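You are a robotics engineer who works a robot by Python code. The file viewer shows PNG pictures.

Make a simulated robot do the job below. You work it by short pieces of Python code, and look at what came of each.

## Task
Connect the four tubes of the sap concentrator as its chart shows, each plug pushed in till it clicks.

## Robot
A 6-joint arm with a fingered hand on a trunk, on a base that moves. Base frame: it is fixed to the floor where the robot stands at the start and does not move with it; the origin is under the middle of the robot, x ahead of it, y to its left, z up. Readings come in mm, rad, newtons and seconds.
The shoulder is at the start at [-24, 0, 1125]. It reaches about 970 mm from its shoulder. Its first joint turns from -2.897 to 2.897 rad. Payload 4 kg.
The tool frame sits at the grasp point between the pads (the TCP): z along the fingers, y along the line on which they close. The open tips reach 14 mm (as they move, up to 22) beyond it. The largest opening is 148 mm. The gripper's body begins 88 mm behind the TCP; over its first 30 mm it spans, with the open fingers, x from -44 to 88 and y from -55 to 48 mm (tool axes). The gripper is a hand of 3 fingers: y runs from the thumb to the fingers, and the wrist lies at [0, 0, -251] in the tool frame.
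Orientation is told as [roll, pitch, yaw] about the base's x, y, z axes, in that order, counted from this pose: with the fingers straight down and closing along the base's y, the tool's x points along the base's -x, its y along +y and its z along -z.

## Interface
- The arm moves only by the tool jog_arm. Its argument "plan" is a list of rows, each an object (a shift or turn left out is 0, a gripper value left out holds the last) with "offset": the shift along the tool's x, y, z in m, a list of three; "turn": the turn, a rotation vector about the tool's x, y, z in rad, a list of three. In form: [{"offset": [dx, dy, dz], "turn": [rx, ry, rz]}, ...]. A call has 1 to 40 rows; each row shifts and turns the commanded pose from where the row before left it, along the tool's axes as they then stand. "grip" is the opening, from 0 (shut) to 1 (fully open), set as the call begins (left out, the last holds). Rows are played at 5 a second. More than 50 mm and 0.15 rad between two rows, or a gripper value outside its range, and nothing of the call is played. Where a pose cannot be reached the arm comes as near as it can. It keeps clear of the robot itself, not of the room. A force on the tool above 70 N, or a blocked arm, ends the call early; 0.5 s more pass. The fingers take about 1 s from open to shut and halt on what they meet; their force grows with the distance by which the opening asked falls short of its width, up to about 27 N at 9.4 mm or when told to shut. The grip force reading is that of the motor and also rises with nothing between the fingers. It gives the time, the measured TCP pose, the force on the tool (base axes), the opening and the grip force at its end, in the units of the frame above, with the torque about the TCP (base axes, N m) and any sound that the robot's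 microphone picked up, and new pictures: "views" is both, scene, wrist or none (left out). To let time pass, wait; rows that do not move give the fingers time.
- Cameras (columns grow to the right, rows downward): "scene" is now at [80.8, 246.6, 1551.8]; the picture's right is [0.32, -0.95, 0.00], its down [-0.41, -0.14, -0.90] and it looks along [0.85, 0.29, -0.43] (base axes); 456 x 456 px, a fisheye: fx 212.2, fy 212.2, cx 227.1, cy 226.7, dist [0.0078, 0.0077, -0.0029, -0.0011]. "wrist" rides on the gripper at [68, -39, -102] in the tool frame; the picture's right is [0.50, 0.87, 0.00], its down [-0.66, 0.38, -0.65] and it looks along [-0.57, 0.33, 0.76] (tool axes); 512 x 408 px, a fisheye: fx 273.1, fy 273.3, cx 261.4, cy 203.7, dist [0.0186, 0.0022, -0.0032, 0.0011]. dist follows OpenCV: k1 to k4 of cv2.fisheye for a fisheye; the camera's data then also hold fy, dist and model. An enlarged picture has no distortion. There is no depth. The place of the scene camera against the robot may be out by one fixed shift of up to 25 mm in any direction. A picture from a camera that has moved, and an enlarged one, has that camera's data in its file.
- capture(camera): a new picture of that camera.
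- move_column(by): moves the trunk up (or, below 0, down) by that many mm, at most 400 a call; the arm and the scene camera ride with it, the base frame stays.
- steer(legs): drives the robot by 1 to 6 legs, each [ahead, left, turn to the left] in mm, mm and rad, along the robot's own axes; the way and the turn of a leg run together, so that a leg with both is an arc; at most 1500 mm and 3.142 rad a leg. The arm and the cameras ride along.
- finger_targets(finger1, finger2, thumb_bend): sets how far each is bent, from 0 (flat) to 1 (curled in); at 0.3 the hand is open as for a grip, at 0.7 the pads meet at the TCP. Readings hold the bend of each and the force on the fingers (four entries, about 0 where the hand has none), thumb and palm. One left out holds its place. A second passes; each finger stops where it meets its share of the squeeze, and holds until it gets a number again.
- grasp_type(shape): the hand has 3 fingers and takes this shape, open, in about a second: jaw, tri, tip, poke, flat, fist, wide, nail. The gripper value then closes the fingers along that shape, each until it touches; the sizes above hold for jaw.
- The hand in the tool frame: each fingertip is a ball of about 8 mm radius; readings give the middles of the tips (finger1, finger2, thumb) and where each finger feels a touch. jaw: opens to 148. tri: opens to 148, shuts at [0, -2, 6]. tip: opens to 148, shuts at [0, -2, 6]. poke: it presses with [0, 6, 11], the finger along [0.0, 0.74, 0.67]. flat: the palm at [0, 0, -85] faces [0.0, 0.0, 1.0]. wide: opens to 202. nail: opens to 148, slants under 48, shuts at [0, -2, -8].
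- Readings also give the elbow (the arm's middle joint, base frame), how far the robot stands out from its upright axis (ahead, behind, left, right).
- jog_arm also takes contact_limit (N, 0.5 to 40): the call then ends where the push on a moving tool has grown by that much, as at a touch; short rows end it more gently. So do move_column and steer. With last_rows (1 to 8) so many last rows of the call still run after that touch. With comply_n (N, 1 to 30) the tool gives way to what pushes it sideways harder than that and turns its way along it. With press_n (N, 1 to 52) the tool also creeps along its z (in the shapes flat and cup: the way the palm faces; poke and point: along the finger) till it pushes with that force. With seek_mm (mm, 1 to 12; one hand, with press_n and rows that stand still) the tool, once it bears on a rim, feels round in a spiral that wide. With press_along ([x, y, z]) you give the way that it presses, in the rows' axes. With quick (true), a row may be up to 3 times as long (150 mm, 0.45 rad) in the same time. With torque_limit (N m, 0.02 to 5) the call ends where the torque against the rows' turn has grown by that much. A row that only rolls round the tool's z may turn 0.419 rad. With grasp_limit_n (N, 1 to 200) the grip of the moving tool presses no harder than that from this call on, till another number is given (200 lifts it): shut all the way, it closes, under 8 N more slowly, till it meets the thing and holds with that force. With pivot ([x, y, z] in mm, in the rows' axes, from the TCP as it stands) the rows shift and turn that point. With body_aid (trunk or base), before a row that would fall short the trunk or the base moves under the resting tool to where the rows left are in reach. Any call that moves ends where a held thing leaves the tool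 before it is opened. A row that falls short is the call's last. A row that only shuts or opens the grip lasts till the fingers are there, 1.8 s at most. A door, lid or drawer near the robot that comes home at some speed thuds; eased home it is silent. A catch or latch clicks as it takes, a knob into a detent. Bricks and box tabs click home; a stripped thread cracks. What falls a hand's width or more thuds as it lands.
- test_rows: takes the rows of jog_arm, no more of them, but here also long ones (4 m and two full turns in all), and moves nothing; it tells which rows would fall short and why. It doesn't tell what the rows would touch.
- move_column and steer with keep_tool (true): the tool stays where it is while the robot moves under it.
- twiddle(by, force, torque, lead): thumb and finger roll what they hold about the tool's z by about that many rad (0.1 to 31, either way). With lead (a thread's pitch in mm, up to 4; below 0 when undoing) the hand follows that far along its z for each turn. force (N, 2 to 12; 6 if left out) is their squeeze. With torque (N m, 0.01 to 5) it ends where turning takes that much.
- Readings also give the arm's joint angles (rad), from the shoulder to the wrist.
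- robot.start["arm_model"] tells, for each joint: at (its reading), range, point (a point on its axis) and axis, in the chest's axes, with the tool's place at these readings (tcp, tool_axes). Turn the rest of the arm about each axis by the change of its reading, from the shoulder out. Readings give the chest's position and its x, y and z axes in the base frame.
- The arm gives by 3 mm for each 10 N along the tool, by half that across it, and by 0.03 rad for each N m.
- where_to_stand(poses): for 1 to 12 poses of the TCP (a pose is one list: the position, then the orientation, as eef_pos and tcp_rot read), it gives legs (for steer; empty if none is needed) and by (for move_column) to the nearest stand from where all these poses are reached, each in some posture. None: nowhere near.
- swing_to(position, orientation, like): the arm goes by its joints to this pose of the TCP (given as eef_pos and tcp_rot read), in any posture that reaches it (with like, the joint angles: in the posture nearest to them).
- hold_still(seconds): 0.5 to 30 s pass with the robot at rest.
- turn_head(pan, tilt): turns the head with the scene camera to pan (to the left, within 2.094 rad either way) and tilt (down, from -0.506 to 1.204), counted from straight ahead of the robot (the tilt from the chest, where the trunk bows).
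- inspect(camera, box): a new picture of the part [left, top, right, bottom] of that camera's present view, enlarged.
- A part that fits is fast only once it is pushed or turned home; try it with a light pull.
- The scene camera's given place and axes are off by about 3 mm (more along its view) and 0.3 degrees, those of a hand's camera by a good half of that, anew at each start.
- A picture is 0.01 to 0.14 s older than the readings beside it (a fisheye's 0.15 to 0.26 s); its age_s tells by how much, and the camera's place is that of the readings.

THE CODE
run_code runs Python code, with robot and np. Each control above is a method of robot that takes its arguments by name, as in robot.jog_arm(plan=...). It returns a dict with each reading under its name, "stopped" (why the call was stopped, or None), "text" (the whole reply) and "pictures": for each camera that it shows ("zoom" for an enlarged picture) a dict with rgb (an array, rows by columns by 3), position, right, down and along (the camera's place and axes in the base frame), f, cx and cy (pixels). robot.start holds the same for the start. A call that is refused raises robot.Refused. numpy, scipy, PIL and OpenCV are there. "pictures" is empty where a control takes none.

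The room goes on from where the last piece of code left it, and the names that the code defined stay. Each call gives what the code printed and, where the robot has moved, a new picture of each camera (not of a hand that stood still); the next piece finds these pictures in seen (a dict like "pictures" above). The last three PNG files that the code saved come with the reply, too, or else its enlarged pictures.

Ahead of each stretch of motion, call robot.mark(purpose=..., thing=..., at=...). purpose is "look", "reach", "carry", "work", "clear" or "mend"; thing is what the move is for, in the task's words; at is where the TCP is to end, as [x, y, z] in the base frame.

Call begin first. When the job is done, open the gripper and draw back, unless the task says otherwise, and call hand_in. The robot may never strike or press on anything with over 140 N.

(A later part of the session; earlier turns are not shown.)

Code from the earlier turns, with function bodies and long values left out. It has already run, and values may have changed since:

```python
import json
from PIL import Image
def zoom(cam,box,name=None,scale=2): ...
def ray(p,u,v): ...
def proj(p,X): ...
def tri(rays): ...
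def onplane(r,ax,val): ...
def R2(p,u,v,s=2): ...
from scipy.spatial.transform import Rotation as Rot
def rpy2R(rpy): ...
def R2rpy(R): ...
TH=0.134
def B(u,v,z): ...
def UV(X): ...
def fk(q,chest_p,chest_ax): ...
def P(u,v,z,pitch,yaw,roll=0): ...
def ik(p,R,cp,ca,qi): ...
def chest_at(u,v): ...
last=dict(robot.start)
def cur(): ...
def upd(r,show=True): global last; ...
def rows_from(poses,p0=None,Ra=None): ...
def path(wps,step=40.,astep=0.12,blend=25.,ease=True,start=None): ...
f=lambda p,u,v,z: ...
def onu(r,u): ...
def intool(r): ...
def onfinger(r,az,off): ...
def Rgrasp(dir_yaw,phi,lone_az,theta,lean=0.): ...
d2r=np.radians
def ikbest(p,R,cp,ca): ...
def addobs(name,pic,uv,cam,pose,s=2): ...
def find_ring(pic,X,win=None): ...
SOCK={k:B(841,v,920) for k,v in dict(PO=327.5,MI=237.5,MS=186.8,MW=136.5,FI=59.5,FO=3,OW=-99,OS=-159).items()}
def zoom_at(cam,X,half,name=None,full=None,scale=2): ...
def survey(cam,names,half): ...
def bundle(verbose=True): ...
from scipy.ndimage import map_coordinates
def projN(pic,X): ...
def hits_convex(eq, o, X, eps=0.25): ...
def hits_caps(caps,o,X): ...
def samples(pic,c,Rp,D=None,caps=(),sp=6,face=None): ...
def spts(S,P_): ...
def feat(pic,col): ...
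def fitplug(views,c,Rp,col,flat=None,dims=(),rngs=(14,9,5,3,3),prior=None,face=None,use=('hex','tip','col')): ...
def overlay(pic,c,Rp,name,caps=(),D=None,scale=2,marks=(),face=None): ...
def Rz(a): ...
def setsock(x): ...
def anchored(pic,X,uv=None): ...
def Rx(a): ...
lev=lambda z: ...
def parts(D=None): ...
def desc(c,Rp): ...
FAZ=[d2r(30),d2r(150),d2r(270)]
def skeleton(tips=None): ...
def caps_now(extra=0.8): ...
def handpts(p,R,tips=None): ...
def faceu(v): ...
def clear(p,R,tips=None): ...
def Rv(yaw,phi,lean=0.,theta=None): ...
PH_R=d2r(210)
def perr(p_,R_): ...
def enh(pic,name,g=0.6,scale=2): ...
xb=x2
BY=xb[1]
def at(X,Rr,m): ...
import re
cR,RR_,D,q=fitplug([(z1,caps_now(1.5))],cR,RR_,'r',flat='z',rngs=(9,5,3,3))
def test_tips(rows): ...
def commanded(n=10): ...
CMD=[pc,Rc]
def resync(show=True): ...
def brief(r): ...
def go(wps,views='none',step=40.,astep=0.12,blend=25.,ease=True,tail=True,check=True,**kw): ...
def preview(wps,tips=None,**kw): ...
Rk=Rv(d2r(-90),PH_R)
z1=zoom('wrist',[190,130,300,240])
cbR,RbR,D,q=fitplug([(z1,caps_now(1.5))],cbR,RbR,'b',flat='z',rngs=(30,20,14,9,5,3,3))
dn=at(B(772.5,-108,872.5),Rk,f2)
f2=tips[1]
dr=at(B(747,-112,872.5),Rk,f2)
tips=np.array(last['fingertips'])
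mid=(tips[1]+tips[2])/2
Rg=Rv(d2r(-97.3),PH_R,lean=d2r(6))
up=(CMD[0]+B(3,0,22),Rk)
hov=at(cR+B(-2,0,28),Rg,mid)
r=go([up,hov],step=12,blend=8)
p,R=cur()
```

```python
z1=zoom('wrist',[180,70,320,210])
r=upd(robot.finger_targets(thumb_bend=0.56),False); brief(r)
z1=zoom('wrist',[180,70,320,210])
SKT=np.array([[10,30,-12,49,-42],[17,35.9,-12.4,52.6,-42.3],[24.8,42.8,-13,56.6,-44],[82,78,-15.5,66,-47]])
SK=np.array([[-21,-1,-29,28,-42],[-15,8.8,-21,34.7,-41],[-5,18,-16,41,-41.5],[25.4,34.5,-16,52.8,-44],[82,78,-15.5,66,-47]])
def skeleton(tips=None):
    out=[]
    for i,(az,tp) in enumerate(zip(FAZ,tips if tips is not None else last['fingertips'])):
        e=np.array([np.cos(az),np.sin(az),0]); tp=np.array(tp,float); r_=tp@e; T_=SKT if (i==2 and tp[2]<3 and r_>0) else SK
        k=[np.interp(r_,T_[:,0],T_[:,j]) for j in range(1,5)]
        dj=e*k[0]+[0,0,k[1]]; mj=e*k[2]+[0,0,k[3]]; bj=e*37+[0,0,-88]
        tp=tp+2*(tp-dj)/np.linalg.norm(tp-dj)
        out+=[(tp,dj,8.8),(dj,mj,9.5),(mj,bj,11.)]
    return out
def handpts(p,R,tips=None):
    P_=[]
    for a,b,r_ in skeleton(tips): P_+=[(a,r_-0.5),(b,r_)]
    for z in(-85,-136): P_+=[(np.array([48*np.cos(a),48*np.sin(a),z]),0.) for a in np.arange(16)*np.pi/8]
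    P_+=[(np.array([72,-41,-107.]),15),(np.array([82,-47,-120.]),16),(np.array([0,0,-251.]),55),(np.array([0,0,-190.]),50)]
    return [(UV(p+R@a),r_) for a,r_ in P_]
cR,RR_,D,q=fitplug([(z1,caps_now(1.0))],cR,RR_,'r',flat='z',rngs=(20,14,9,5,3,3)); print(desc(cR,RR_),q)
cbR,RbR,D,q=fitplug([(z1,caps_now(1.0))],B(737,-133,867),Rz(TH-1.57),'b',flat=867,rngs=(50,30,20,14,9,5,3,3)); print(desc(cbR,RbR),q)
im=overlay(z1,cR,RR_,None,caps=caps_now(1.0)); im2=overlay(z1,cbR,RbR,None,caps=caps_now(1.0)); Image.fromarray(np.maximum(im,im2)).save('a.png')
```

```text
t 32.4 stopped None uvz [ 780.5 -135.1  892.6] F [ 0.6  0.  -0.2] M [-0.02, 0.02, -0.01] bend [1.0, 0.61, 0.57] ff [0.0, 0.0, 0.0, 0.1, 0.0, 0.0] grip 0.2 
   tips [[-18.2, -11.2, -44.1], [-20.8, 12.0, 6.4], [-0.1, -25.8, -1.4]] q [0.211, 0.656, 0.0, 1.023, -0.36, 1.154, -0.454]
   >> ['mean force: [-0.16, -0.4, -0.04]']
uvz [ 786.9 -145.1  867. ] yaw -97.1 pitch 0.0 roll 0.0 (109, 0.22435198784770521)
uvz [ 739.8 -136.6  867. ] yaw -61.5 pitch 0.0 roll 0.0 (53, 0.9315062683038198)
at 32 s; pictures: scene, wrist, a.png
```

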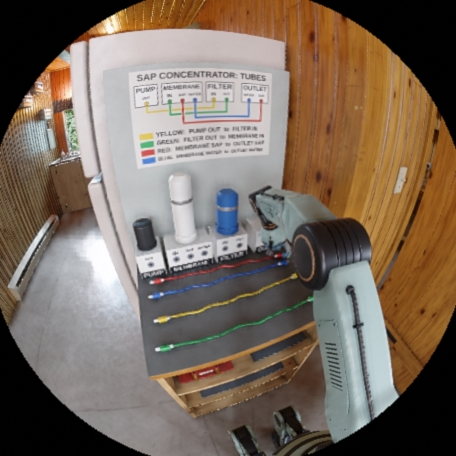

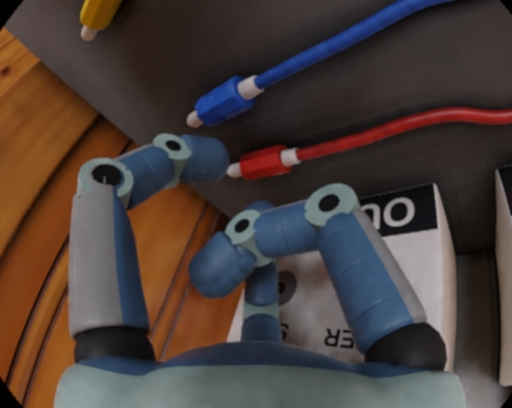

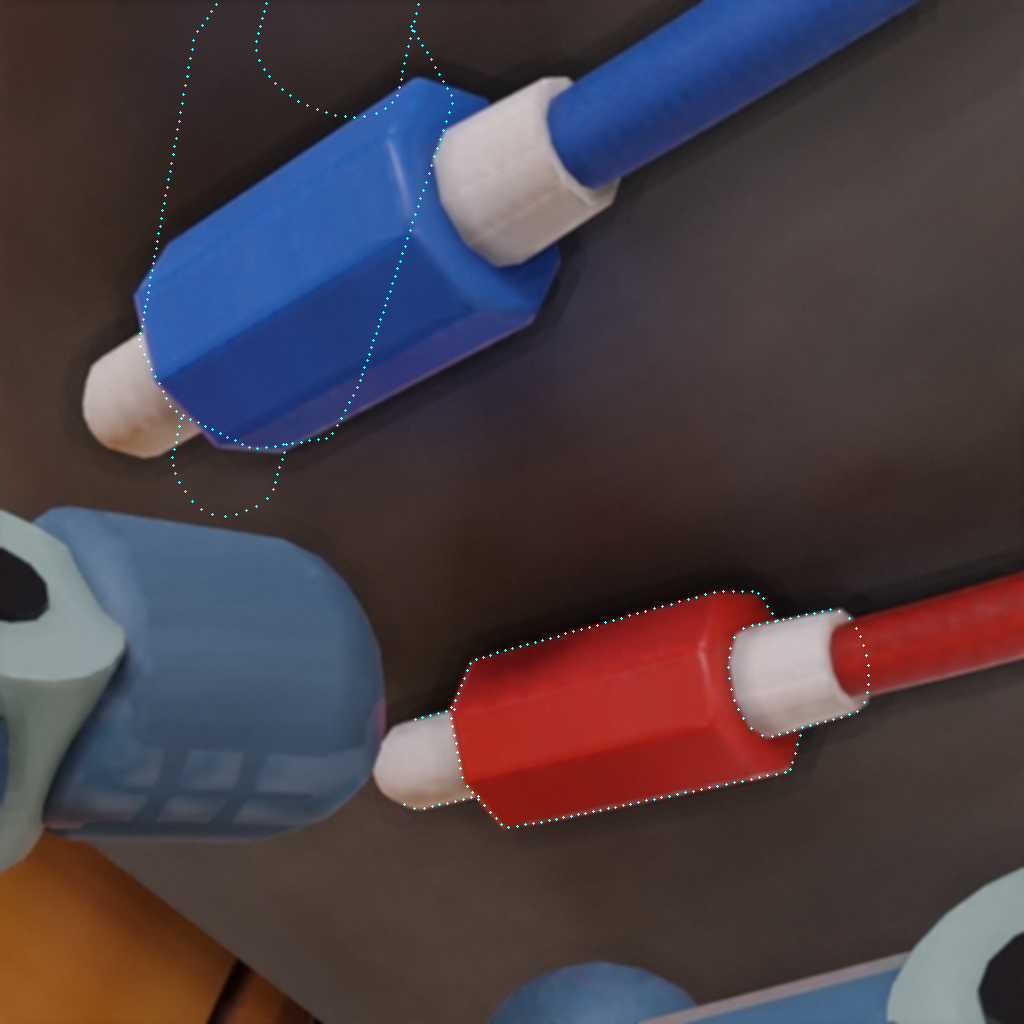

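```python
ZC=867.
def locate(pic,col,uv,yaw0,caps=(),s=2):
    c0=onplane(R2(pic,*uv,s=s),2,ZC); best=None
    for dy in (0,-12,12,-25,25):
        try: c,Rp,D,q=fitplug([(pic,caps)],c0,Rz(TH+d2r(yaw0+dy)),col,flat=ZC,rngs=(25,14,9,5,3))
        except Exception as e: continue
        sc=q[0]/(0.2+q[1])
        if best is None or sc>best[0]: best=(sc,c,Rp,q)
        if q[1]<0.35 and q[0]>80: break
    c,Rp,D,q=fitplug([(pic,caps)],best[1],best[2],col,flat='z',rngs=(5,3,3)); print(col,desc(c,Rp),q); return c,Rp
cbR,RbR=locate(z1,'b',(345,265),-88,caps_now())
def plugframe(A,Bp,phi_hint,theta,lean=0.):
    """A: left ball centre, Bp: right ball centre (tool). returns midpoint and plug axes in tool"""
    n=(A-Bp)/np.linalg.norm(A-Bp); nxy=np.array([n[0],n[1],0]); nxy/=np.linalg.norm(nxy)
    a=np.array([-nxy[1],nxy[0],0]); 
    if a@np.array([np.cos(phi_hint),np.sin(phi_hint),0])<0: a=-a
    w=np.cross(a,n); w*=np.sign(w[2])
    ax=np.cos(theta)*a+np.sin(theta)*w
    T=np.column_stack([ax,n,np.cross(ax,n)])@Rx(-lean)
    return (A+Bp)/2,T
def e_(i): return np.array([np.cos(FAZ[i]),np.sin(FAZ[i]),0])
A=e_(1)*16.1+[0,0,5.4]; Bp=e_(2)*18.4+[0,0,-0.1]
mR,TR=plugframe(A,Bp,PH_R,d2r(26)); print(mR,TR)
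def grasp_pose(c,Rp,m,T,h=2.7,back=2.0,side=0.):
    ax=Rp[:,0].copy(); ax[2]=0; ax/=np.linalg.norm(ax); W=np.column_stack([ax,np.cross([0,0,1],ax),[0,0,1]])
    Rt=W@T.T; return (c+W@np.array([-back,side,h])-Rt@m,Rt)
g=grasp_pose(cR,RR_,mR,TR)
sk=skeleton(); W=Rz(TH+d2r(-97.1))
print('open balls in plug frame',[W.T@(g[0]+g[1]@sk[i][0]-cR) for i in (3,6)],clear(*g))
closed=[last['fingertips'][0],e_(1)*17.1+[0,0,3.7],e_(2)*20.1+[0,0,-1.2]]
ins=grasp_pose(SOCK['OS']-B(13,0,0),Rz(TH+BY),mR,TR); print('at full insertion',clear(*ins,closed))
cp,ca=np.array(last['chest position']),last['chest axes']
print(ik(*ins,cp,ca,last['joint angles']))
```

```text
b uvz [ 744.7 -136.1  866.7] yaw -92.9 pitch 0.0 roll 0.0 (141, 0.2580405359956503)
[-6.97 -5.17  2.65] [[-0.76 -0.46 -0.46]
 [-0.49  0.87 -0.06]
 [ 0.43  0.18 -0.88]]
open balls in plug frame [array([ 2.16, 21.63,  2.84]), array([  0.8 , -20.17,   3.27])] ([(np.float64(1.8), 6), (np.float64(2.3), 12), (np.float64(13.9), 14)], [(np.float64(6.2), 10), (np.float64(7.2), 9), (np.float64(14.6), 23), (np.float64(17.8), 22)])
at full insertion ([(np.float64(52.7), 6), (np.float64(52.8), 12), (np.float64(64.4), 14)], [(np.float64(1.5), 14), (np.float64(1.7), 13), (np.float64(5.5), 16), (np.float64(6.5), 15)])
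(array([ 0.5 ,  0.66,  0.  ,  1.  ,  0.55,  1.04, -2.8 ]), np.float64(2.4030825242126946e-10))
at 32 s; pictures: none, as the robot has not moved
```

```python
mR,TR=plugframe(A,Bp,PH_R,d2r(28))
def err():
    p,R=cur(); return p-CMD[0]
def balls_in(c,Rp,idx):
    p,R=cur(); sk=skeleton(); return [np.round(Rp.T@(p+R@sk[3*i][0]-c),1) for i in idx]
def level(Rp):
    ax=Rp[:,0].copy(); ax[2]=0; ax/=np.linalg.norm(ax); return np.column_stack([ax,np.cross([0,0,1],ax),[0,0,1]])
g=grasp_pose(cR,RR_,mR,TR,h=3.0,back=3.5,side=-0.7)
robot.mark(purpose='reach',thing='red tube, right plug',at=[float(x) for x in g[0]])
e0=err()
r=go([(g[0]-e0+[0,0,14],g[1]),(g[0]-e0+[0,0,1.0],g[1])],step=6,astep=0.05,blend=4,contact_limit=4)
print(balls_in(cR,level(RR_),(1,2)))
z1=zoom('wrist',[170,120,310,260]); enh(z1,'a.png')
```

```text
t 34.2 stopped None uvz [ 788.8 -131.   870.7] F [-0.7  0.1  0.1] M [0.0, 0.02, 0.02] bend [1.0, 0.61, 0.57] ff [0.1, 0.0, 0.0, 0.0, 0.0, 0.0] grip 0.0 
   tips [[-18.2, -11.2, -44.1], [-20.8, 12.0, 6.4], [-0.1, -25.8, -1.4]] q [0.164, 0.639, 0.0, 1.159, -0.531, 0.993, -0.3]
pose error uvz [-0.5  0.7  0.7] rot mrad [ 1.   2.2 -1.3]
[array([-1.2, 20.9,  5.5]), array([ -2.6, -20.9,   5.9])]
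at 34 s; pictures: scene, wrist, a.png
```

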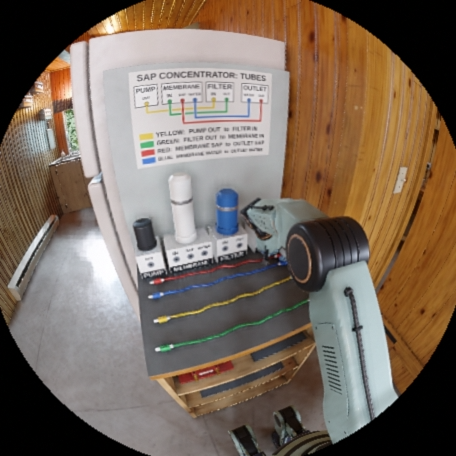

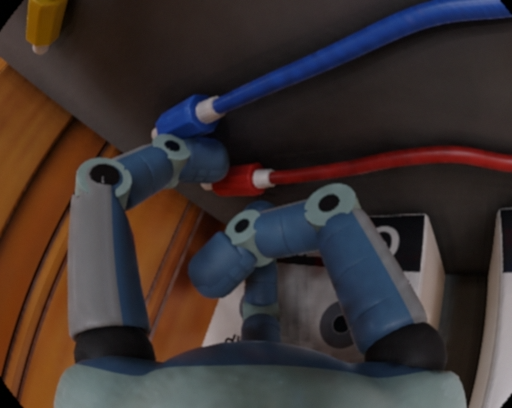

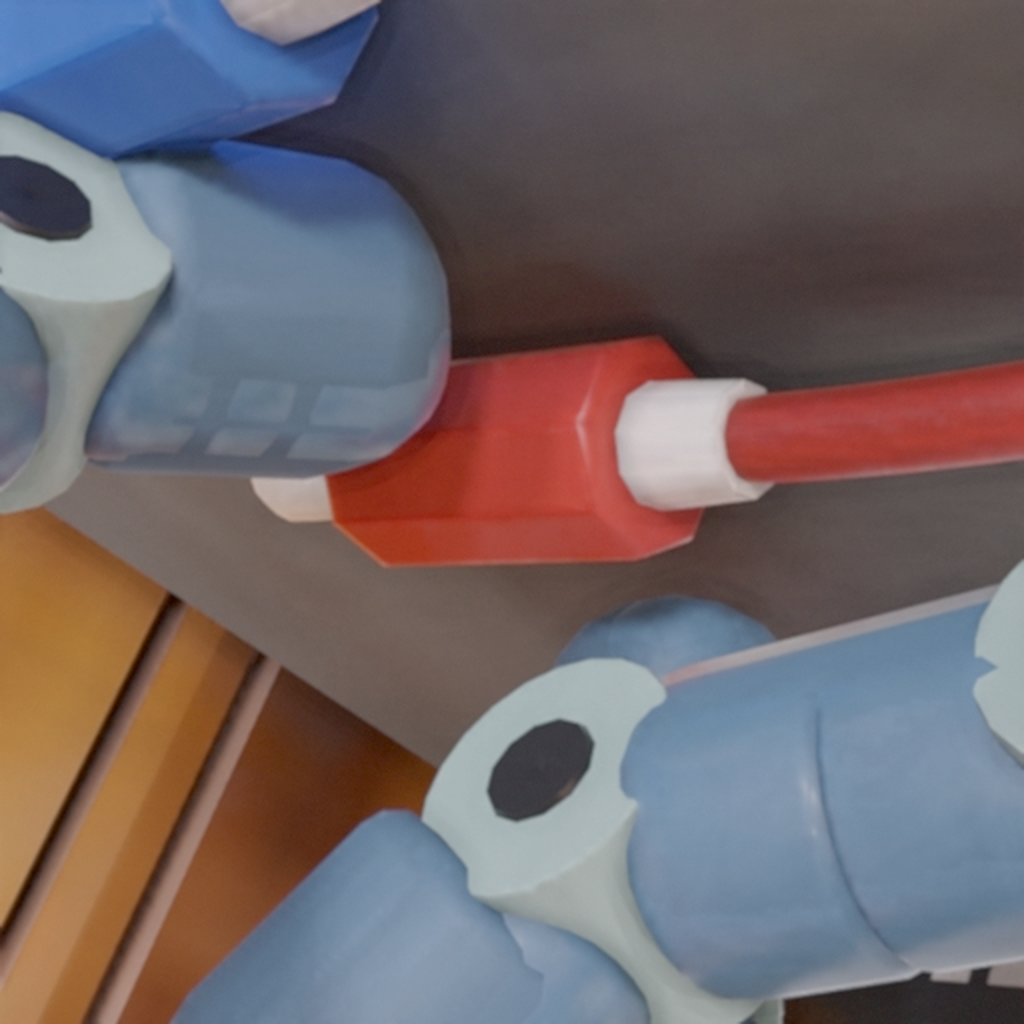

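```python
cR,RR_,D,q=fitplug([(z1,caps_now(1.0))],cR,RR_,'r',flat='z',rngs=(14,9,5,3,3)); print(desc(cR,RR_),q)
print(balls_in(cR,level(RR_),(1,2)))
z2=zoom('wrist',[140,70,240,170])
cbR,RbR,D,q=fitplug([(z2,caps_now(1.0))],cbR,RbR,'b',flat='z',rngs=(14,9,5,3,3)); print(desc(cbR,RbR),q)
p,R=cur(); sk=skeleton()
print('thumb distal joint in blue frame',RbR.T@(p+R@sk[6][1]-cbR),'tip',RbR.T@(p+R@sk[6][0]-cbR)); print(clear(p,R))
overlay(z2,cbR,RbR,'a.png',caps=caps_now(1.));
```

```text
uvz [ 787.7 -146.2  866.1] yaw -97.2 pitch 0.0 roll 0.0 (94, 0.3739255600981931)
[array([-2.2, 20. ,  6.3]), array([ -3.5, -21.8,   6.8])]
uvz [ 745.1 -137.2  865.8] yaw -93.0 pitch 0.0 roll 0.0 (150, 0.4819027543232368)
thumb distal joint in blue frame [ 3.64  2.24 19.69] tip [ 1.61 21.54  7.13]
([(np.float64(4.4), 6), (np.float64(4.9), 12), (np.float64(16.8), 14)], [(np.float64(6.2), 10), (np.float64(7.2), 9), (np.float64(14.3), 23), (np.float64(17.5), 22)])
at 34 s; pictures: a.png
```

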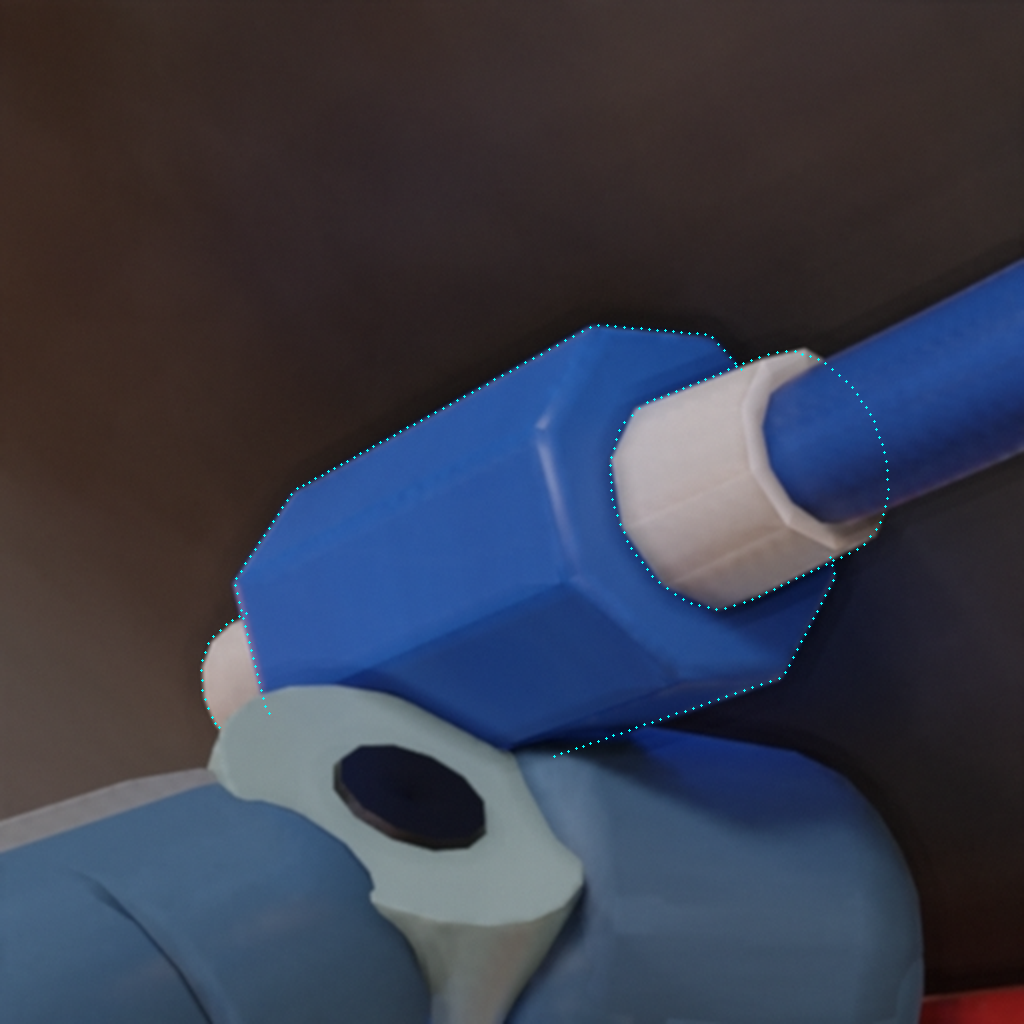

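```python
W=level(RR_)
r=go([(CMD[0]+W@np.array([1.5,1.2,-2.7]),CMD[1])],step=2,contact_limit=4)
print(balls_in(cR,W,(1,2)))
r=upd(robot.finger_targets(finger2=0.76,thumb_bend=0.72),False); brief(r)
print(balls_in(cR,W,(1,2)))
z1=zoom('wrist',[170,120,310,260]); enh(z1,'a.png')
```

```text
t 35.5 stopped None uvz [ 791.  -134.4  867. ] F [-0.   0.4  0.3] M [-0.02, 0.0, 0.02] bend [1.0, 0.61, 0.54] ff [0.0, 0.1, 0.1, 0.0, 0.1, 0.0] grip 0.1 
   tips [[-18.2, -11.2, -44.1], [-20.8, 12.0, 6.4], [0.2, -23.1, -8.4]] q [0.166, 0.649, 0.0, 1.148, -0.531, 0.993, -0.304]
pose error uvz [ 0.8 -1.1 -0.3] rot mrad [ 1.2  4.2 -2.2]
[array([ 1. , 22.7,  2.6]), array([ -5.6, -18. ,   9.4])]
t 36.7 stopped None uvz [ 789.6 -132.7  871.7] F [-4.  -2.4  7.9] M [-0.09, -0.05, -0.02] bend [1.0, 0.62, 0.76] ff [0.0, 17.5, 0.1, 0.0, 21.3, 0.1] grip 19.6 
   tips [[-18.2, -11.2, -44.1], [-14.8, 18.9, 5.9], [0.6, -0.5, 2.6]] q [0.166, 0.644, 0.0, 1.15, -0.532, 0.995, -0.304]
   >> ['mean force: [-1.52, -0.52, 4.78]', 'touch: [-, [-11.5, 14.9, 6.7], [-1.8, 1.8, 7.1]]']
[array([-9.2, 24.5,  4.2]), array([-13.1,   1.7,   2.2])]
at 37 s; pictures: scene, wrist, a.png
```

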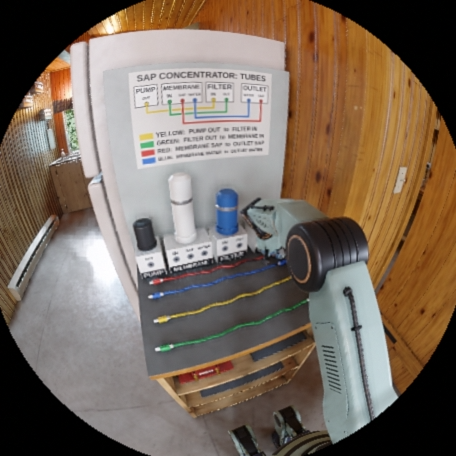

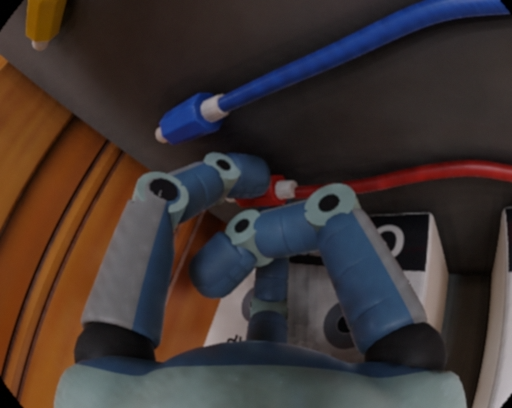

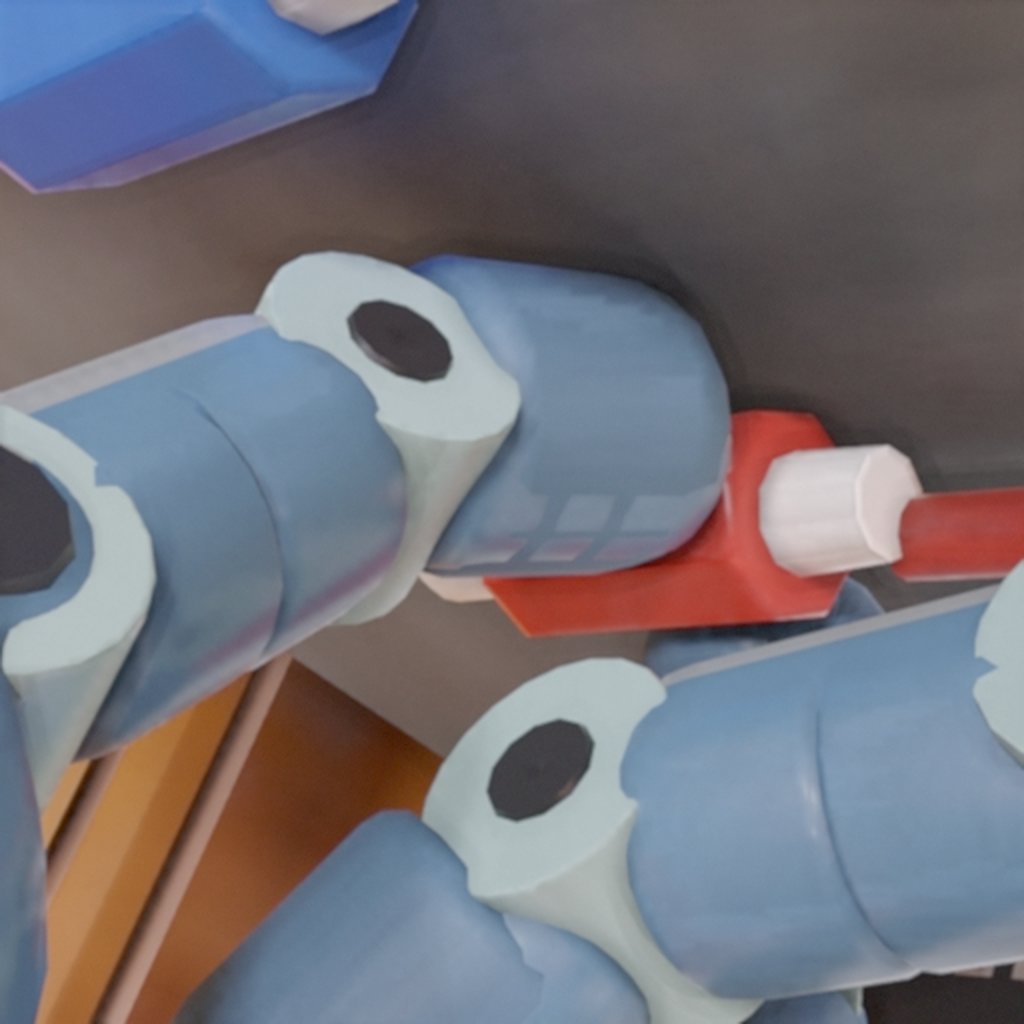

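```python
print(r['text'])
z1=zoom('wrist',[200,140,320,240]); 
p,R=cur()
t2=np.array([-11.5,14.9,6.7]); t3=np.array([-1.8,1.8,7.1])
print('touches uvz',UV(p+R@t2),UV(p+R@t3))
c0=p+R@((t2+t3)/2)+W@np.array([7,0,0])
caps=[(a,b,r_) for a,b,r_ in caps_now(1.0)]
enh(z1,'b.png')
for dy in (-10,0,10):
    c,Rp,D,q=fitplug([(z1,caps)],c0,Rz(d2r(dy))@W,'r',rngs=(40,30,20,14,9,5,3,3),prior=lambda c,R:[(c[2]-866)*0.5]); print(desc(c,Rp),q)
overlay(z1,c,Rp,'a.png',caps=caps);
z2=zoom('scene',[245,225,305,285]); enh(z2,'c.png')
```

```text
clock: 36.7
eef_pos: [800.2, -26.0, 871.7]
tcp_rot: [-0.09, -0.512, -1.01]
wrist_force: [-3.6, -2.9, 7.9]
mean force: [-1.52, -0.52, 4.78]
moment: [-0.09, -0.05, -0.02]
finger_gap: 36.0
grip_force: 19.6
shape: fingers
bend: [1.0, 0.62, 0.76]
finger forces: [0.0, 17.5, 0.1, 0.0, 21.3, 0.1]
fingertips: [[-18.2, -11.2, -44.1], [-14.8, 18.9, 5.9], [0.6, -0.5, 2.6]]
touch: [-, [-11.5, 14.9, 6.7], [-1.8, 1.8, 7.1]]
joint angles: [0.166, 0.644, 0.0, 1.15, -0.532, 0.995, -0.304]
elbow: [424.5, 104.7, 1198.3]
trunk travel left (down, up): [-127.0, 190.0]
robot x, y, heading: [156.5, 107.0, 0.133]
stands out: [675.0, 318.0, 360.0, 260.0]
chest position: [88.8, 100.6, 983.4]
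chest axes: [[0.9703, 0.1301, -0.204], [-0.1329, 0.9911, -0.0001], [0.2022, 0.0272, 0.979]]
head pan, tilt: [-0.351, 0.55]
touches uvz [ 808.29 -139.48  870.35] [ 792.72 -136.85  866.28]
uvz [ 799.5 -143.6  867.8] yaw -86.6 pitch -5.2 roll 13.6 (42, 0.2058968321427943)
uvz [ 802.4 -145.9  864.7] yaw -166.1 pitch 33.7 roll 1.9 (41, 0.537874846584061)
uvz [ 800.7 -143.6  866.9] yaw -95.5 pitch 0.6 roll 10.5 (55, 0.14317885799020674)
at 37 s; pictures: b.png, a.png, c.png
```

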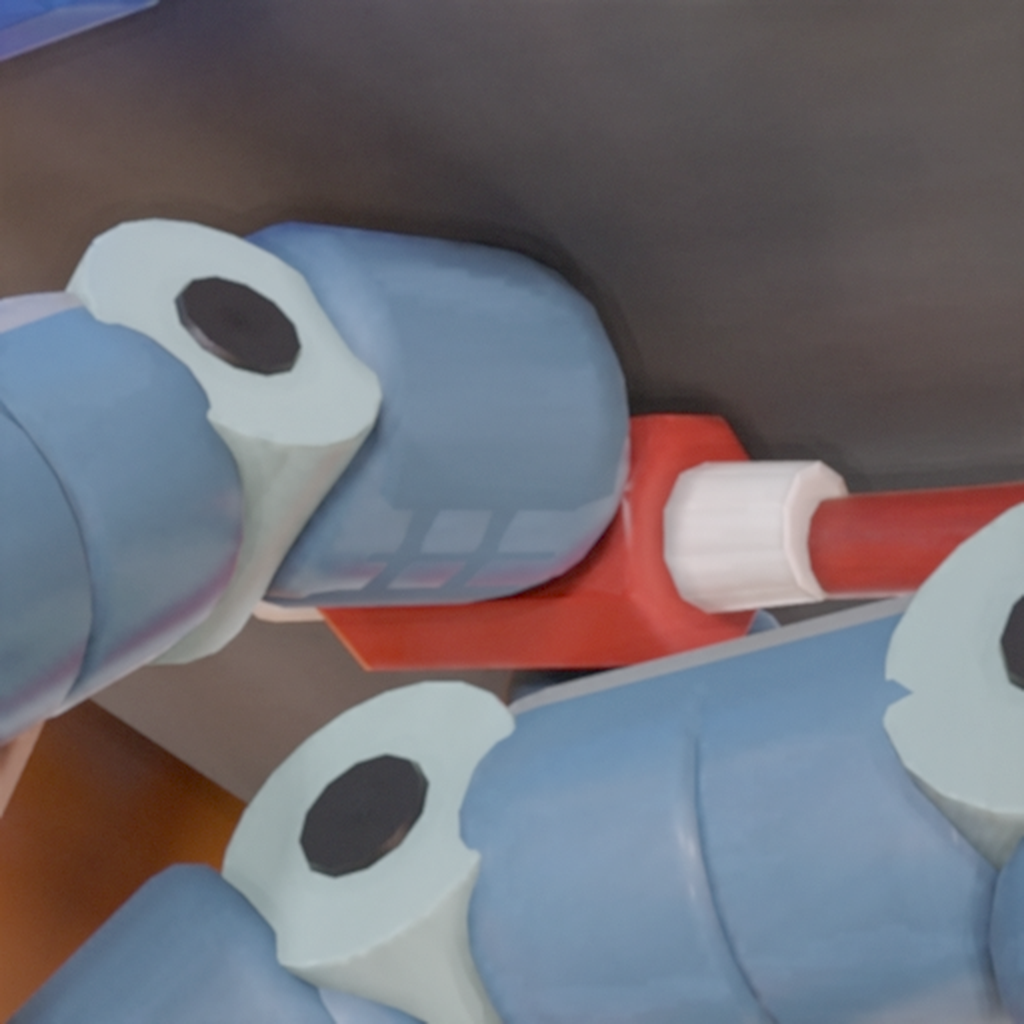

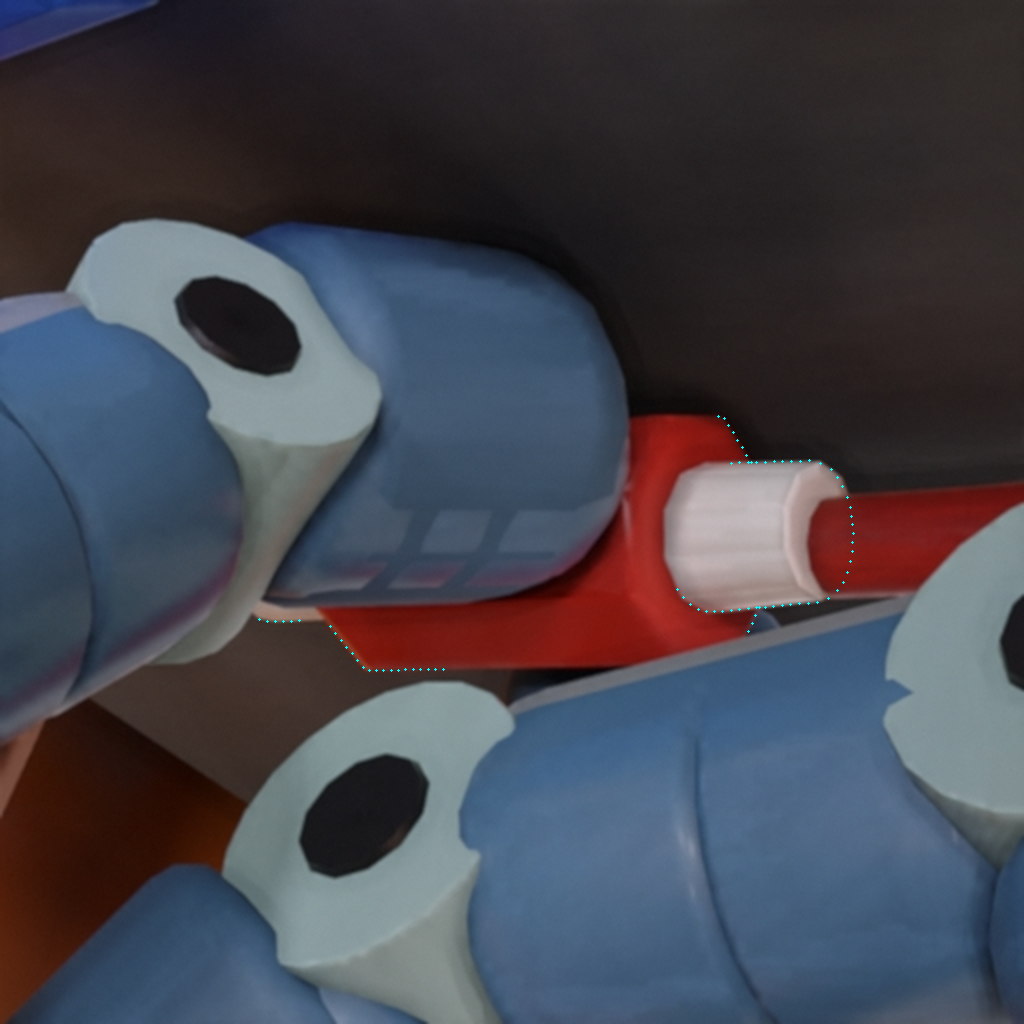

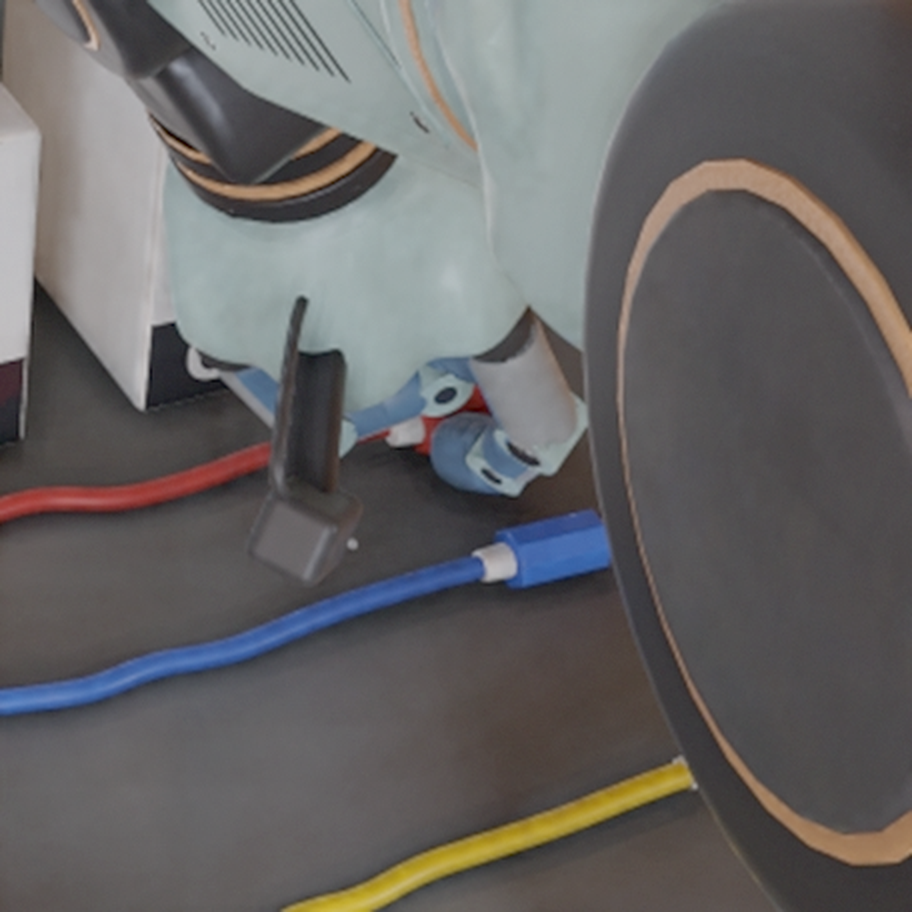

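```python
def to_tool(c,Rp):
    p,R=cur(); return R.T@(c-p),R.T@Rp
def to_world(H,pose=None):
    p,R=pose or cur(); return p+R@H[0],R@H[1]
def tdesc(H):
    a=H[1][:,0]; return f'in tool c {np.round(H[0],1)} az {np.degrees(np.arctan2(a[1],a[0]))%360:.1f} tilt {np.degrees(np.arcsin(a[2])):.1f}'
H=to_tool(c,Rp); print(tdesc(H))
def plug_target(H,c,yaw,roll=0.,pitch=0.,ref=None):
    """tool pose that puts the held plug's centre at c, pointing along yaw; roll is the tool's lean about the plug axis (0: tool z in the plug's upright plane; >0 wrist to the right)"""
    ax=H[1][:,0]; up=-np.array([0,0,1.]); up=up-ax*(up@ax); up/=np.linalg.norm(up)
    T=np.column_stack([ax,np.cross(up,ax),up])
    Rt=Rz(TH+yaw)@Rot.from_euler('y',-pitch).as_matrix()@Rx(roll)@T.T
    return (np.array(c)-Rt@H[0],Rt)
def lean_of(H,R):
    a=R@H[1][:,0]; l=np.cross([0,0,1],a); l/=np.linalg.norm(l); u_=np.cross(a,l); w=-R[:,2]; return np.arctan2(-(w@l),w@u_)
print('lean',np.degrees(lean_of(H,cur()[1])))
l1=plug_target(H,B(798,-145,882),d2r(-95),lean_of(H,cur()[1]))
l2=plug_target(H,B(785,-150,912),d2r(-75),d2r(10))
pre=plug_target(H,SOCK['OS']-B(27+20,0,0),BY,d2r(0))
for x in(l1,l2,pre): print(clear(*x),ik(*x,cp,ca,last['joint angles'])[0])
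full=plug_target(H,SOCK['OS']-B(13,0,0),BY,d2r(0)); print(clear(*full),ik(*full,cp,ca,last['joint angles'])[0])
robot.mark(purpose='carry',thing='red tube, right plug to OUTLET SAP',at=[float(x) for x in full[0]])
r=go([l1,l2],step=12,astep=0.1,blend=8)
def measure_held(col,H,box=None,show='a.png',face=None,prior=None,rngs=(20,14,9,5,3,3),extra=0.):
    c,Rp=to_world(H); fullp=robot.capture(camera='wrist')['pictures']['wrist']
    z=zoom_at('wrist',c+Rp[:,0]*2,46,None,fullp); caps=caps_now(extra)
    c2,Rp2,D,q=fitplug([(z,caps)],c,Rp,col,rngs=rngs,face=face,prior=prior)
    H2=to_tool(c2,Rp2); print(desc(c2,Rp2),q,'|',tdesc(H2))
    if show:
        zz=dict(z); zz['rgb']=(255*(z['rgb']/255.)**0.65).astype(np.uint8); overlay(zz,c2,Rp2,show,caps=caps,face=face)
    return H2,z
H1,z=measure_held('r',H)
```

```text
in tool c [-10.4   6.6  10.8] az 211.2 tilt 27.3
lean 10.743243406641396
([(np.float64(15.5), 12), (np.float64(17.5), 6), (np.float64(30.9), 14)], [(np.float64(8.9), 10), (np.float64(9.9), 9), (np.float64(17.1), 23), (np.float64(20.1), 22)]) [ 0.18  0.62  0.    1.15 -0.51  1.01 -0.34]
([(np.float64(45.6), 12), (np.float64(47.4), 6), (np.float64(61.5), 14)], [(np.float64(26.0), 10), (np.float64(27.0), 9), (np.float64(35.6), 8), (np.float64(35.8), 7)]) [ 0.24  0.46  0.    1.36 -0.41  0.79 -0.75]
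([(np.float64(51.3), 6), (np.float64(53.5), 12), (np.float64(74.3), 14)], [(np.float64(39.5), 14), (np.float64(39.7), 13), (np.float64(41.1), 8), (np.float64(41.3), 7)]) [ 0.48  0.49  0.    1.29 -2.71 -0.79  0.32]
([(np.float64(51.3), 6), (np.float64(53.5), 12), (np.float64(74.3), 14)], [(np.float64(5.5), 14), (np.float64(5.7), 13), (np.float64(7.1), 8), (np.float64(7.3), 7)]) [ 0.46  0.58  0.    1.12  0.38  0.85 -2.74]
t 38.6 stopped None uvz [ 769.5 -142.1  917.7] F [-0.5 -0.8 -0.1] M [0.02, -0.02, 0.03] bend [1.0, 0.61, 0.79] ff [0.0, 17.7, 0.1, 0.0, 17.7, 0.0] grip 17.7 
   tips [[-18.2, -11.2, -44.1], [-14.9, 21.7, 7.0], [0.4, -0.4, 1.0]] q [0.241, 0.454, 0.0, 1.36, -0.41, 0.798, -0.75]
   >> ['touch: [-, [-11.5, 16.8, 7.2], [-4.5, 4.1, 7.2]]']
pose error uvz [-1.2  1.6  0.6] rot mrad [ 0.7  3.7 -0.9]
uvz [ 769.3 -139.4  922.1] yaw -56.0 pitch -12.7 roll 18.8 (42, 0.23299485652336477) | in tool c [-0.3  1.3 -5. ] az 189.4 tilt 41.5
at 39 s; pictures: scene, wrist, a.png
```

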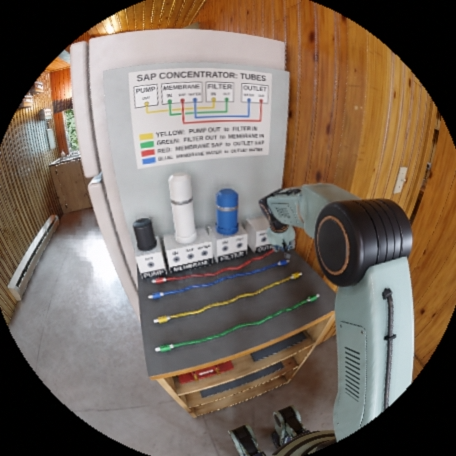

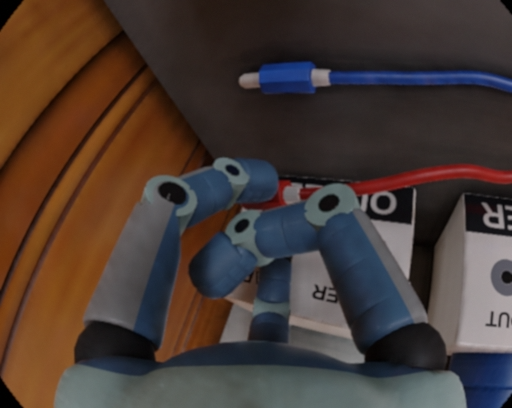

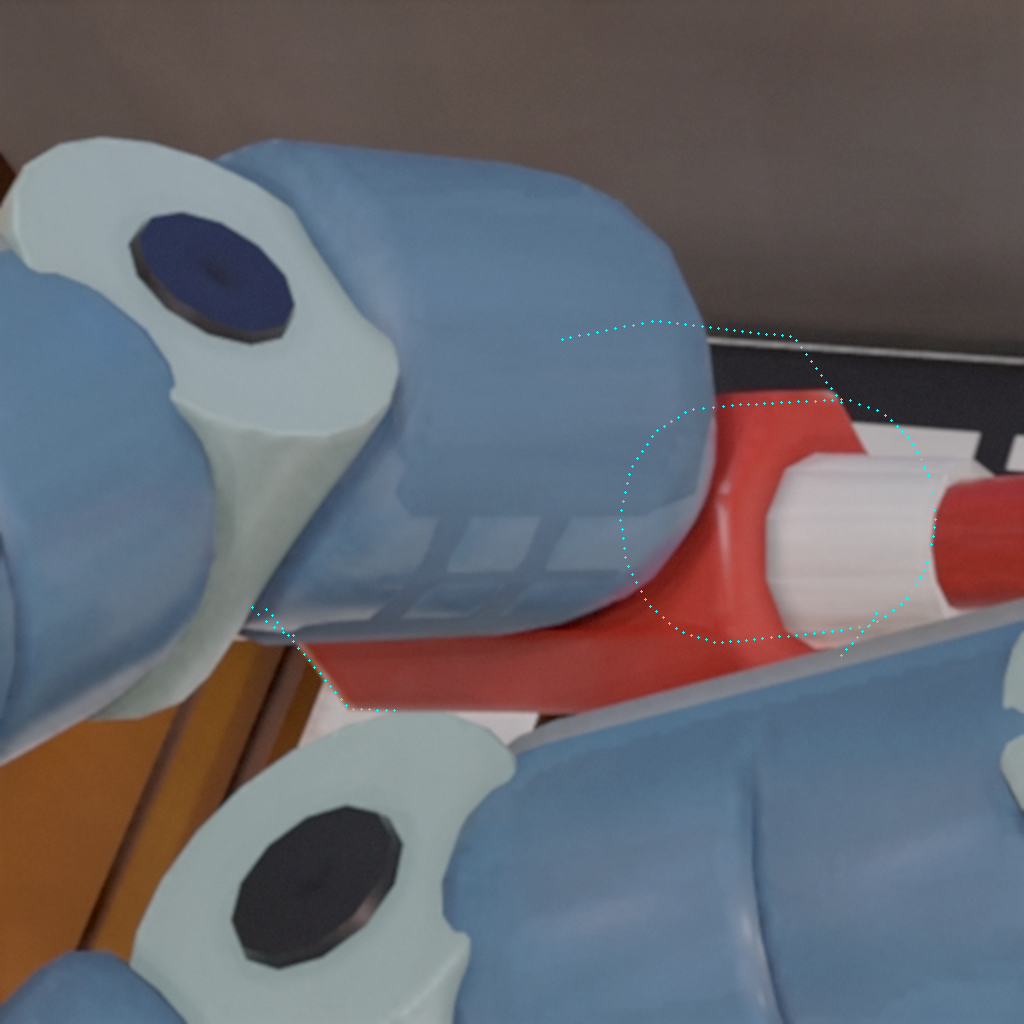

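```python
def touches():
    m=re.search(r'touch: (.*)',last['text'])
    return json.loads(m.group(1).replace('-,','null,').replace('-]','null]')) if m else [None]*3
def edge_score(z,caps,c,Rp,col,face=None):
    Fi=feat(z,col); S=samples(z,c,Rp,None,caps,sp=4,face=face)
    if not S: return 0
    uv=projN(z,spts(S,parts())@Rp.T+c); sc=0
    for s,q in zip(S,uv):
        n=s[4]; pr=map_coordinates(Fi[s[0]],[q[1]+np.array([-1.5,1.5])*n[1],q[0]+np.array([-1.5,1.5])*n[0]],order=1,mode='nearest')
        sc+=np.clip((pr[0]-pr[1])/25,-0.3,1)-0.35
    return sc
def measure_held(col,H,show='a.png',face=None,extra=0.,starts=None,z=None,wang=12.,usetouch=True):
    p,R=cur(); c,Rp=to_world(H); tc=[np.array(x) for x in touches() if x is not None]
    m=p+R@np.mean(tc,0) if (len(tc)==2 and usetouch) else None
    if m is not None:
        d=m-c; c=c+d-Rp[:,0]*(d@Rp[:,0])
    if z is None:
        fullp=robot.capture(camera='wrist')['pictures']['wrist']; z=zoom_at('wrist',c+Rp[:,0]*2,46,None,fullp)
    caps=caps_now(extra); c_,a_=c.copy(),Rp[:,0].copy()
    def prior(c2,R2_):
        out=list(np.cross(R2_[:,0],a_)*wang)+list((c2-c_)*0.3)
        return out
    out=[]
    for off in (starts or [(0,0,0),(-2,0,0),(2,0,0),(0,0,1.5),(0,0,-1.5),(0,1.5,0),(0,-1.5,0)]):
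        try: c2,Rp2,D,q=fitplug([(z,caps)],c+level(Rp)@np.array(off),Rp,col,rngs=(16,10,6,4,3,3),face=face,prior=prior)
        except Exception as e: continue
        out.append((edge_score(z,caps,c2,Rp2,col,face),c2,Rp2,q))
    out.sort(key=lambda x:-x[0])
    for sc,c2,Rp2,q in out[:3]: print(round(sc,1),desc(c2,Rp2),'tip',np.round(UV(c2+27*Rp2[:,0]),1),q)
    sc,c2,Rp2,q=out[0]; H2=to_tool(c2,Rp2); print(tdesc(H2))
    if m is not None: print('touches in plug frame',[np.round(level(Rp2).T@(p+R@x-c2),1) for x in tc])
    if show:
        zz=dict(z); zz['rgb']=(255*(z['rgb']/255.)**0.65).astype(np.uint8); overlay(zz,c2,Rp2,show,caps=caps,face=face)
    return H2,z
H1,z=measure_held('r',H,z=z)
```

```text
22.5 uvz [ 787.6 -147.7  912.1] yaw -79.3 pitch 0.6 roll 6.7 tip [ 792.6 -174.3  912.4] (79, 0.43357268908723046)
22.5 uvz [ 787.6 -147.7  912.1] yaw -79.3 pitch 0.6 roll 6.7 tip [ 792.6 -174.3  912.4] (78, 0.42415385531991207)
21.8 uvz [ 787.6 -147.7  912.1] yaw -79.2 pitch 0.6 roll 6.7 tip [ 792.6 -174.3  912.4] (79, 0.43606178537329254)
in tool c [-12.1   9.9  11.9] az 215.6 tilt 25.8
touches in plug frame [array([-6.2,  4.6,  3.2]), array([-4.6, -9.6,  1. ])]
at 39 s; pictures: a.png
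```

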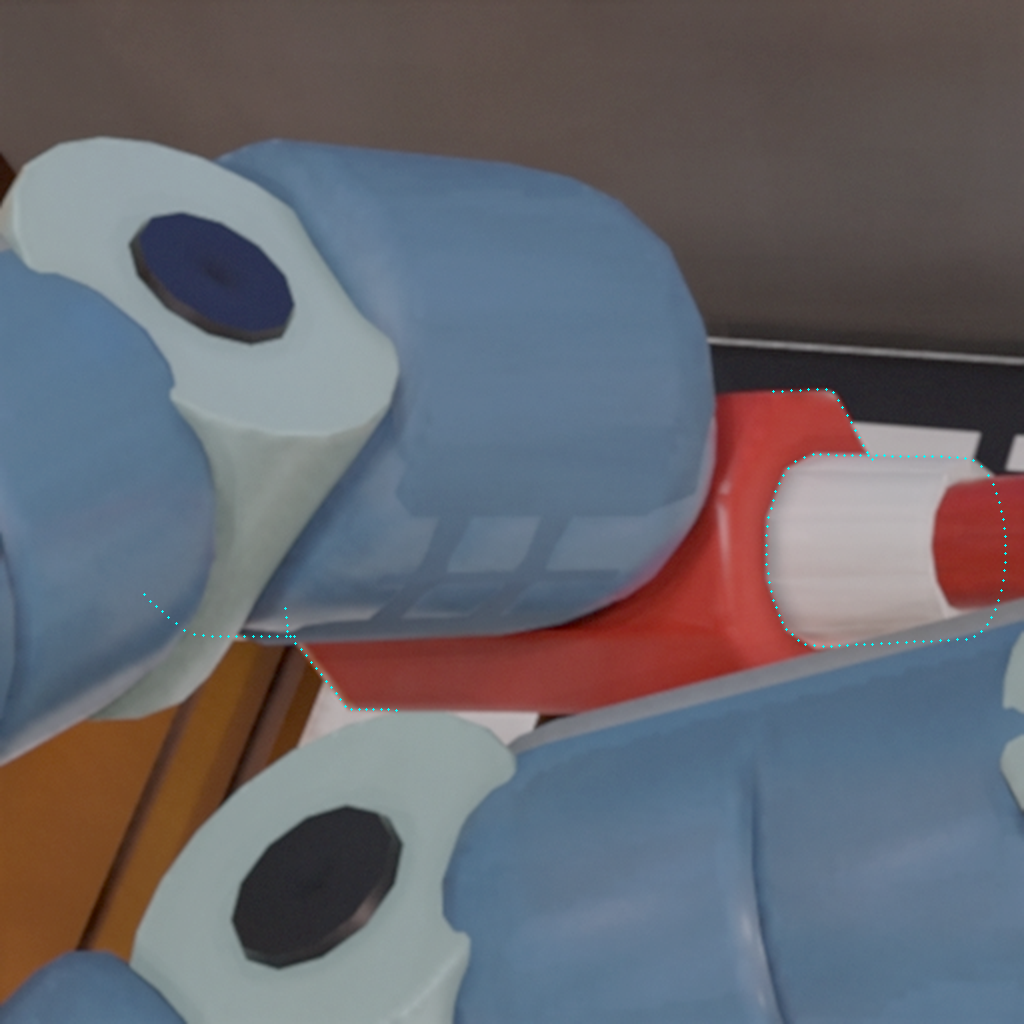

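```python
H=H1
for ln in (0,-5,-10):
    pre=plug_target(H,SOCK['OS']-B(27+15,0,0),BY,d2r(ln)); print(ln,clear(*pre),ik(*pre,cp,ca,[0.45,0.5,0,1.2,0.3,0.8,-2.6]))
LEAN=d2r(-5)
pre=plug_target(H,SOCK['OS']-B(27+15,0,0),BY,LEAN)
midw=plug_target(H,B(789,-155,918),d2r(-35),d2r(2))
preview([midw,pre])
r=go([midw,pre],step=12,astep=0.12,blend=8)
H2,z=measure_held('r',H,face=841)
sfull=robot.capture(camera='scene')['pictures']['scene']
zs=zoom_at('scene',SOCK['OS']-B(25,0,0)-xb[17:20],20,None,sfull); enh(zs,'b.png',0.8)
```

```text
0 ([(np.float64(50.5), 6), (np.float64(56.9), 12), (np.float64(76.7), 14)], [(np.float64(31.3), 14), (np.float64(31.5), 13), (np.float64(34.9), 16), (np.float64(35.9), 15)]) (array([ 0.48,  0.52,  0.  ,  1.22,  0.39,  0.84, -2.86]), np.float64(6.300069224267778e-10))
-5 ([(np.float64(49.6), 6), (np.float64(58.1), 12), (np.float64(77.3), 8)], [(np.float64(31.3), 14), (np.float64(31.5), 13), (np.float64(36.3), 8), (np.float64(36.4), 16)]) (array([ 0.45,  0.49,  0.  ,  1.26,  0.29,  0.77, -2.8 ]), np.float64(6.448169791935559e-13))
-10 ([(np.float64(48.6), 6), (np.float64(59.3), 12), (np.float64(75.6), 8)], [(np.float64(31.3), 14), (np.float64(31.5), 13), (np.float64(36.3), 8), (np.float64(36.5), 7)]) (array([ 0.41,  0.47,  0.  ,  1.31,  0.16,  0.7 , -2.72]), np.float64(4.157374830057915e-10))
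14 rows; table (np.float64(46.6), 6) box (np.float64(25.2), 10) | end ([(np.float64(49.6), 6), (np.float64(58.1), 12), (np.float64(77.3), 8)], [(np.float64(31.3), 14), (np.float64(31.5), 13), (np.float64(36.3), 8), (np.float64(36.4), 16)])
every row is in reach
t 42.1 stopped stopped in row 14: the held thing left the tool; the commanded pose is now the measured one uvz [ 788.9 -169.1  926.7] F [-0.8  4.1  1.4] M [-0.34, -0.05, -0.33] bend [1.0, 0.73, 0.79] ff [0.1, 0.1, 0.0, 0.0, 0.0, 0.0] grip 0.0 
   tips [[-18.8, -10.6, -45.9], [-6.4, -1.9, -0.3], [-0.6, 7.9, -8.1]] q [0.424, 0.468, 0.0, 1.316, 0.216, 0.709, -2.658]
   >> ['stopped in row 14: the held thing left the tool; the commanded pose is now the measured one']
commanded vs tracked [-1.9  4.2 -0.8] [  3.5 -11.  -82.6] fit 0.57
pose error uvz [ 0.7  0.3 -0.8] rot mrad [-13.3  -1.9  -7.7]
-18.6 uvz [ 795.6 -152.3  916.9] yaw 7.1 pitch 1.3 roll -15.6 tip [ 822.4 -149.   917.6] (20, 0.04212488286084723)
-20.3 uvz [ 796.1 -151.9  916.4] yaw 6.6 pitch 1.6 roll 17.3 tip [ 822.9 -148.8  917.2] (20, 0.06804156009414952)
-29.0 uvz [ 798.4 -154.7  916.7] yaw -5.3 pitch 0.7 roll -12.8 tip [ 825.3 -157.2  917. ] (14, 0.009435932016823786)
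in tool c [-11.5  14.2   9.5] az 202.7 tilt 23.5
at 42 s; pictures: scene, wrist, a.png, b.png
```

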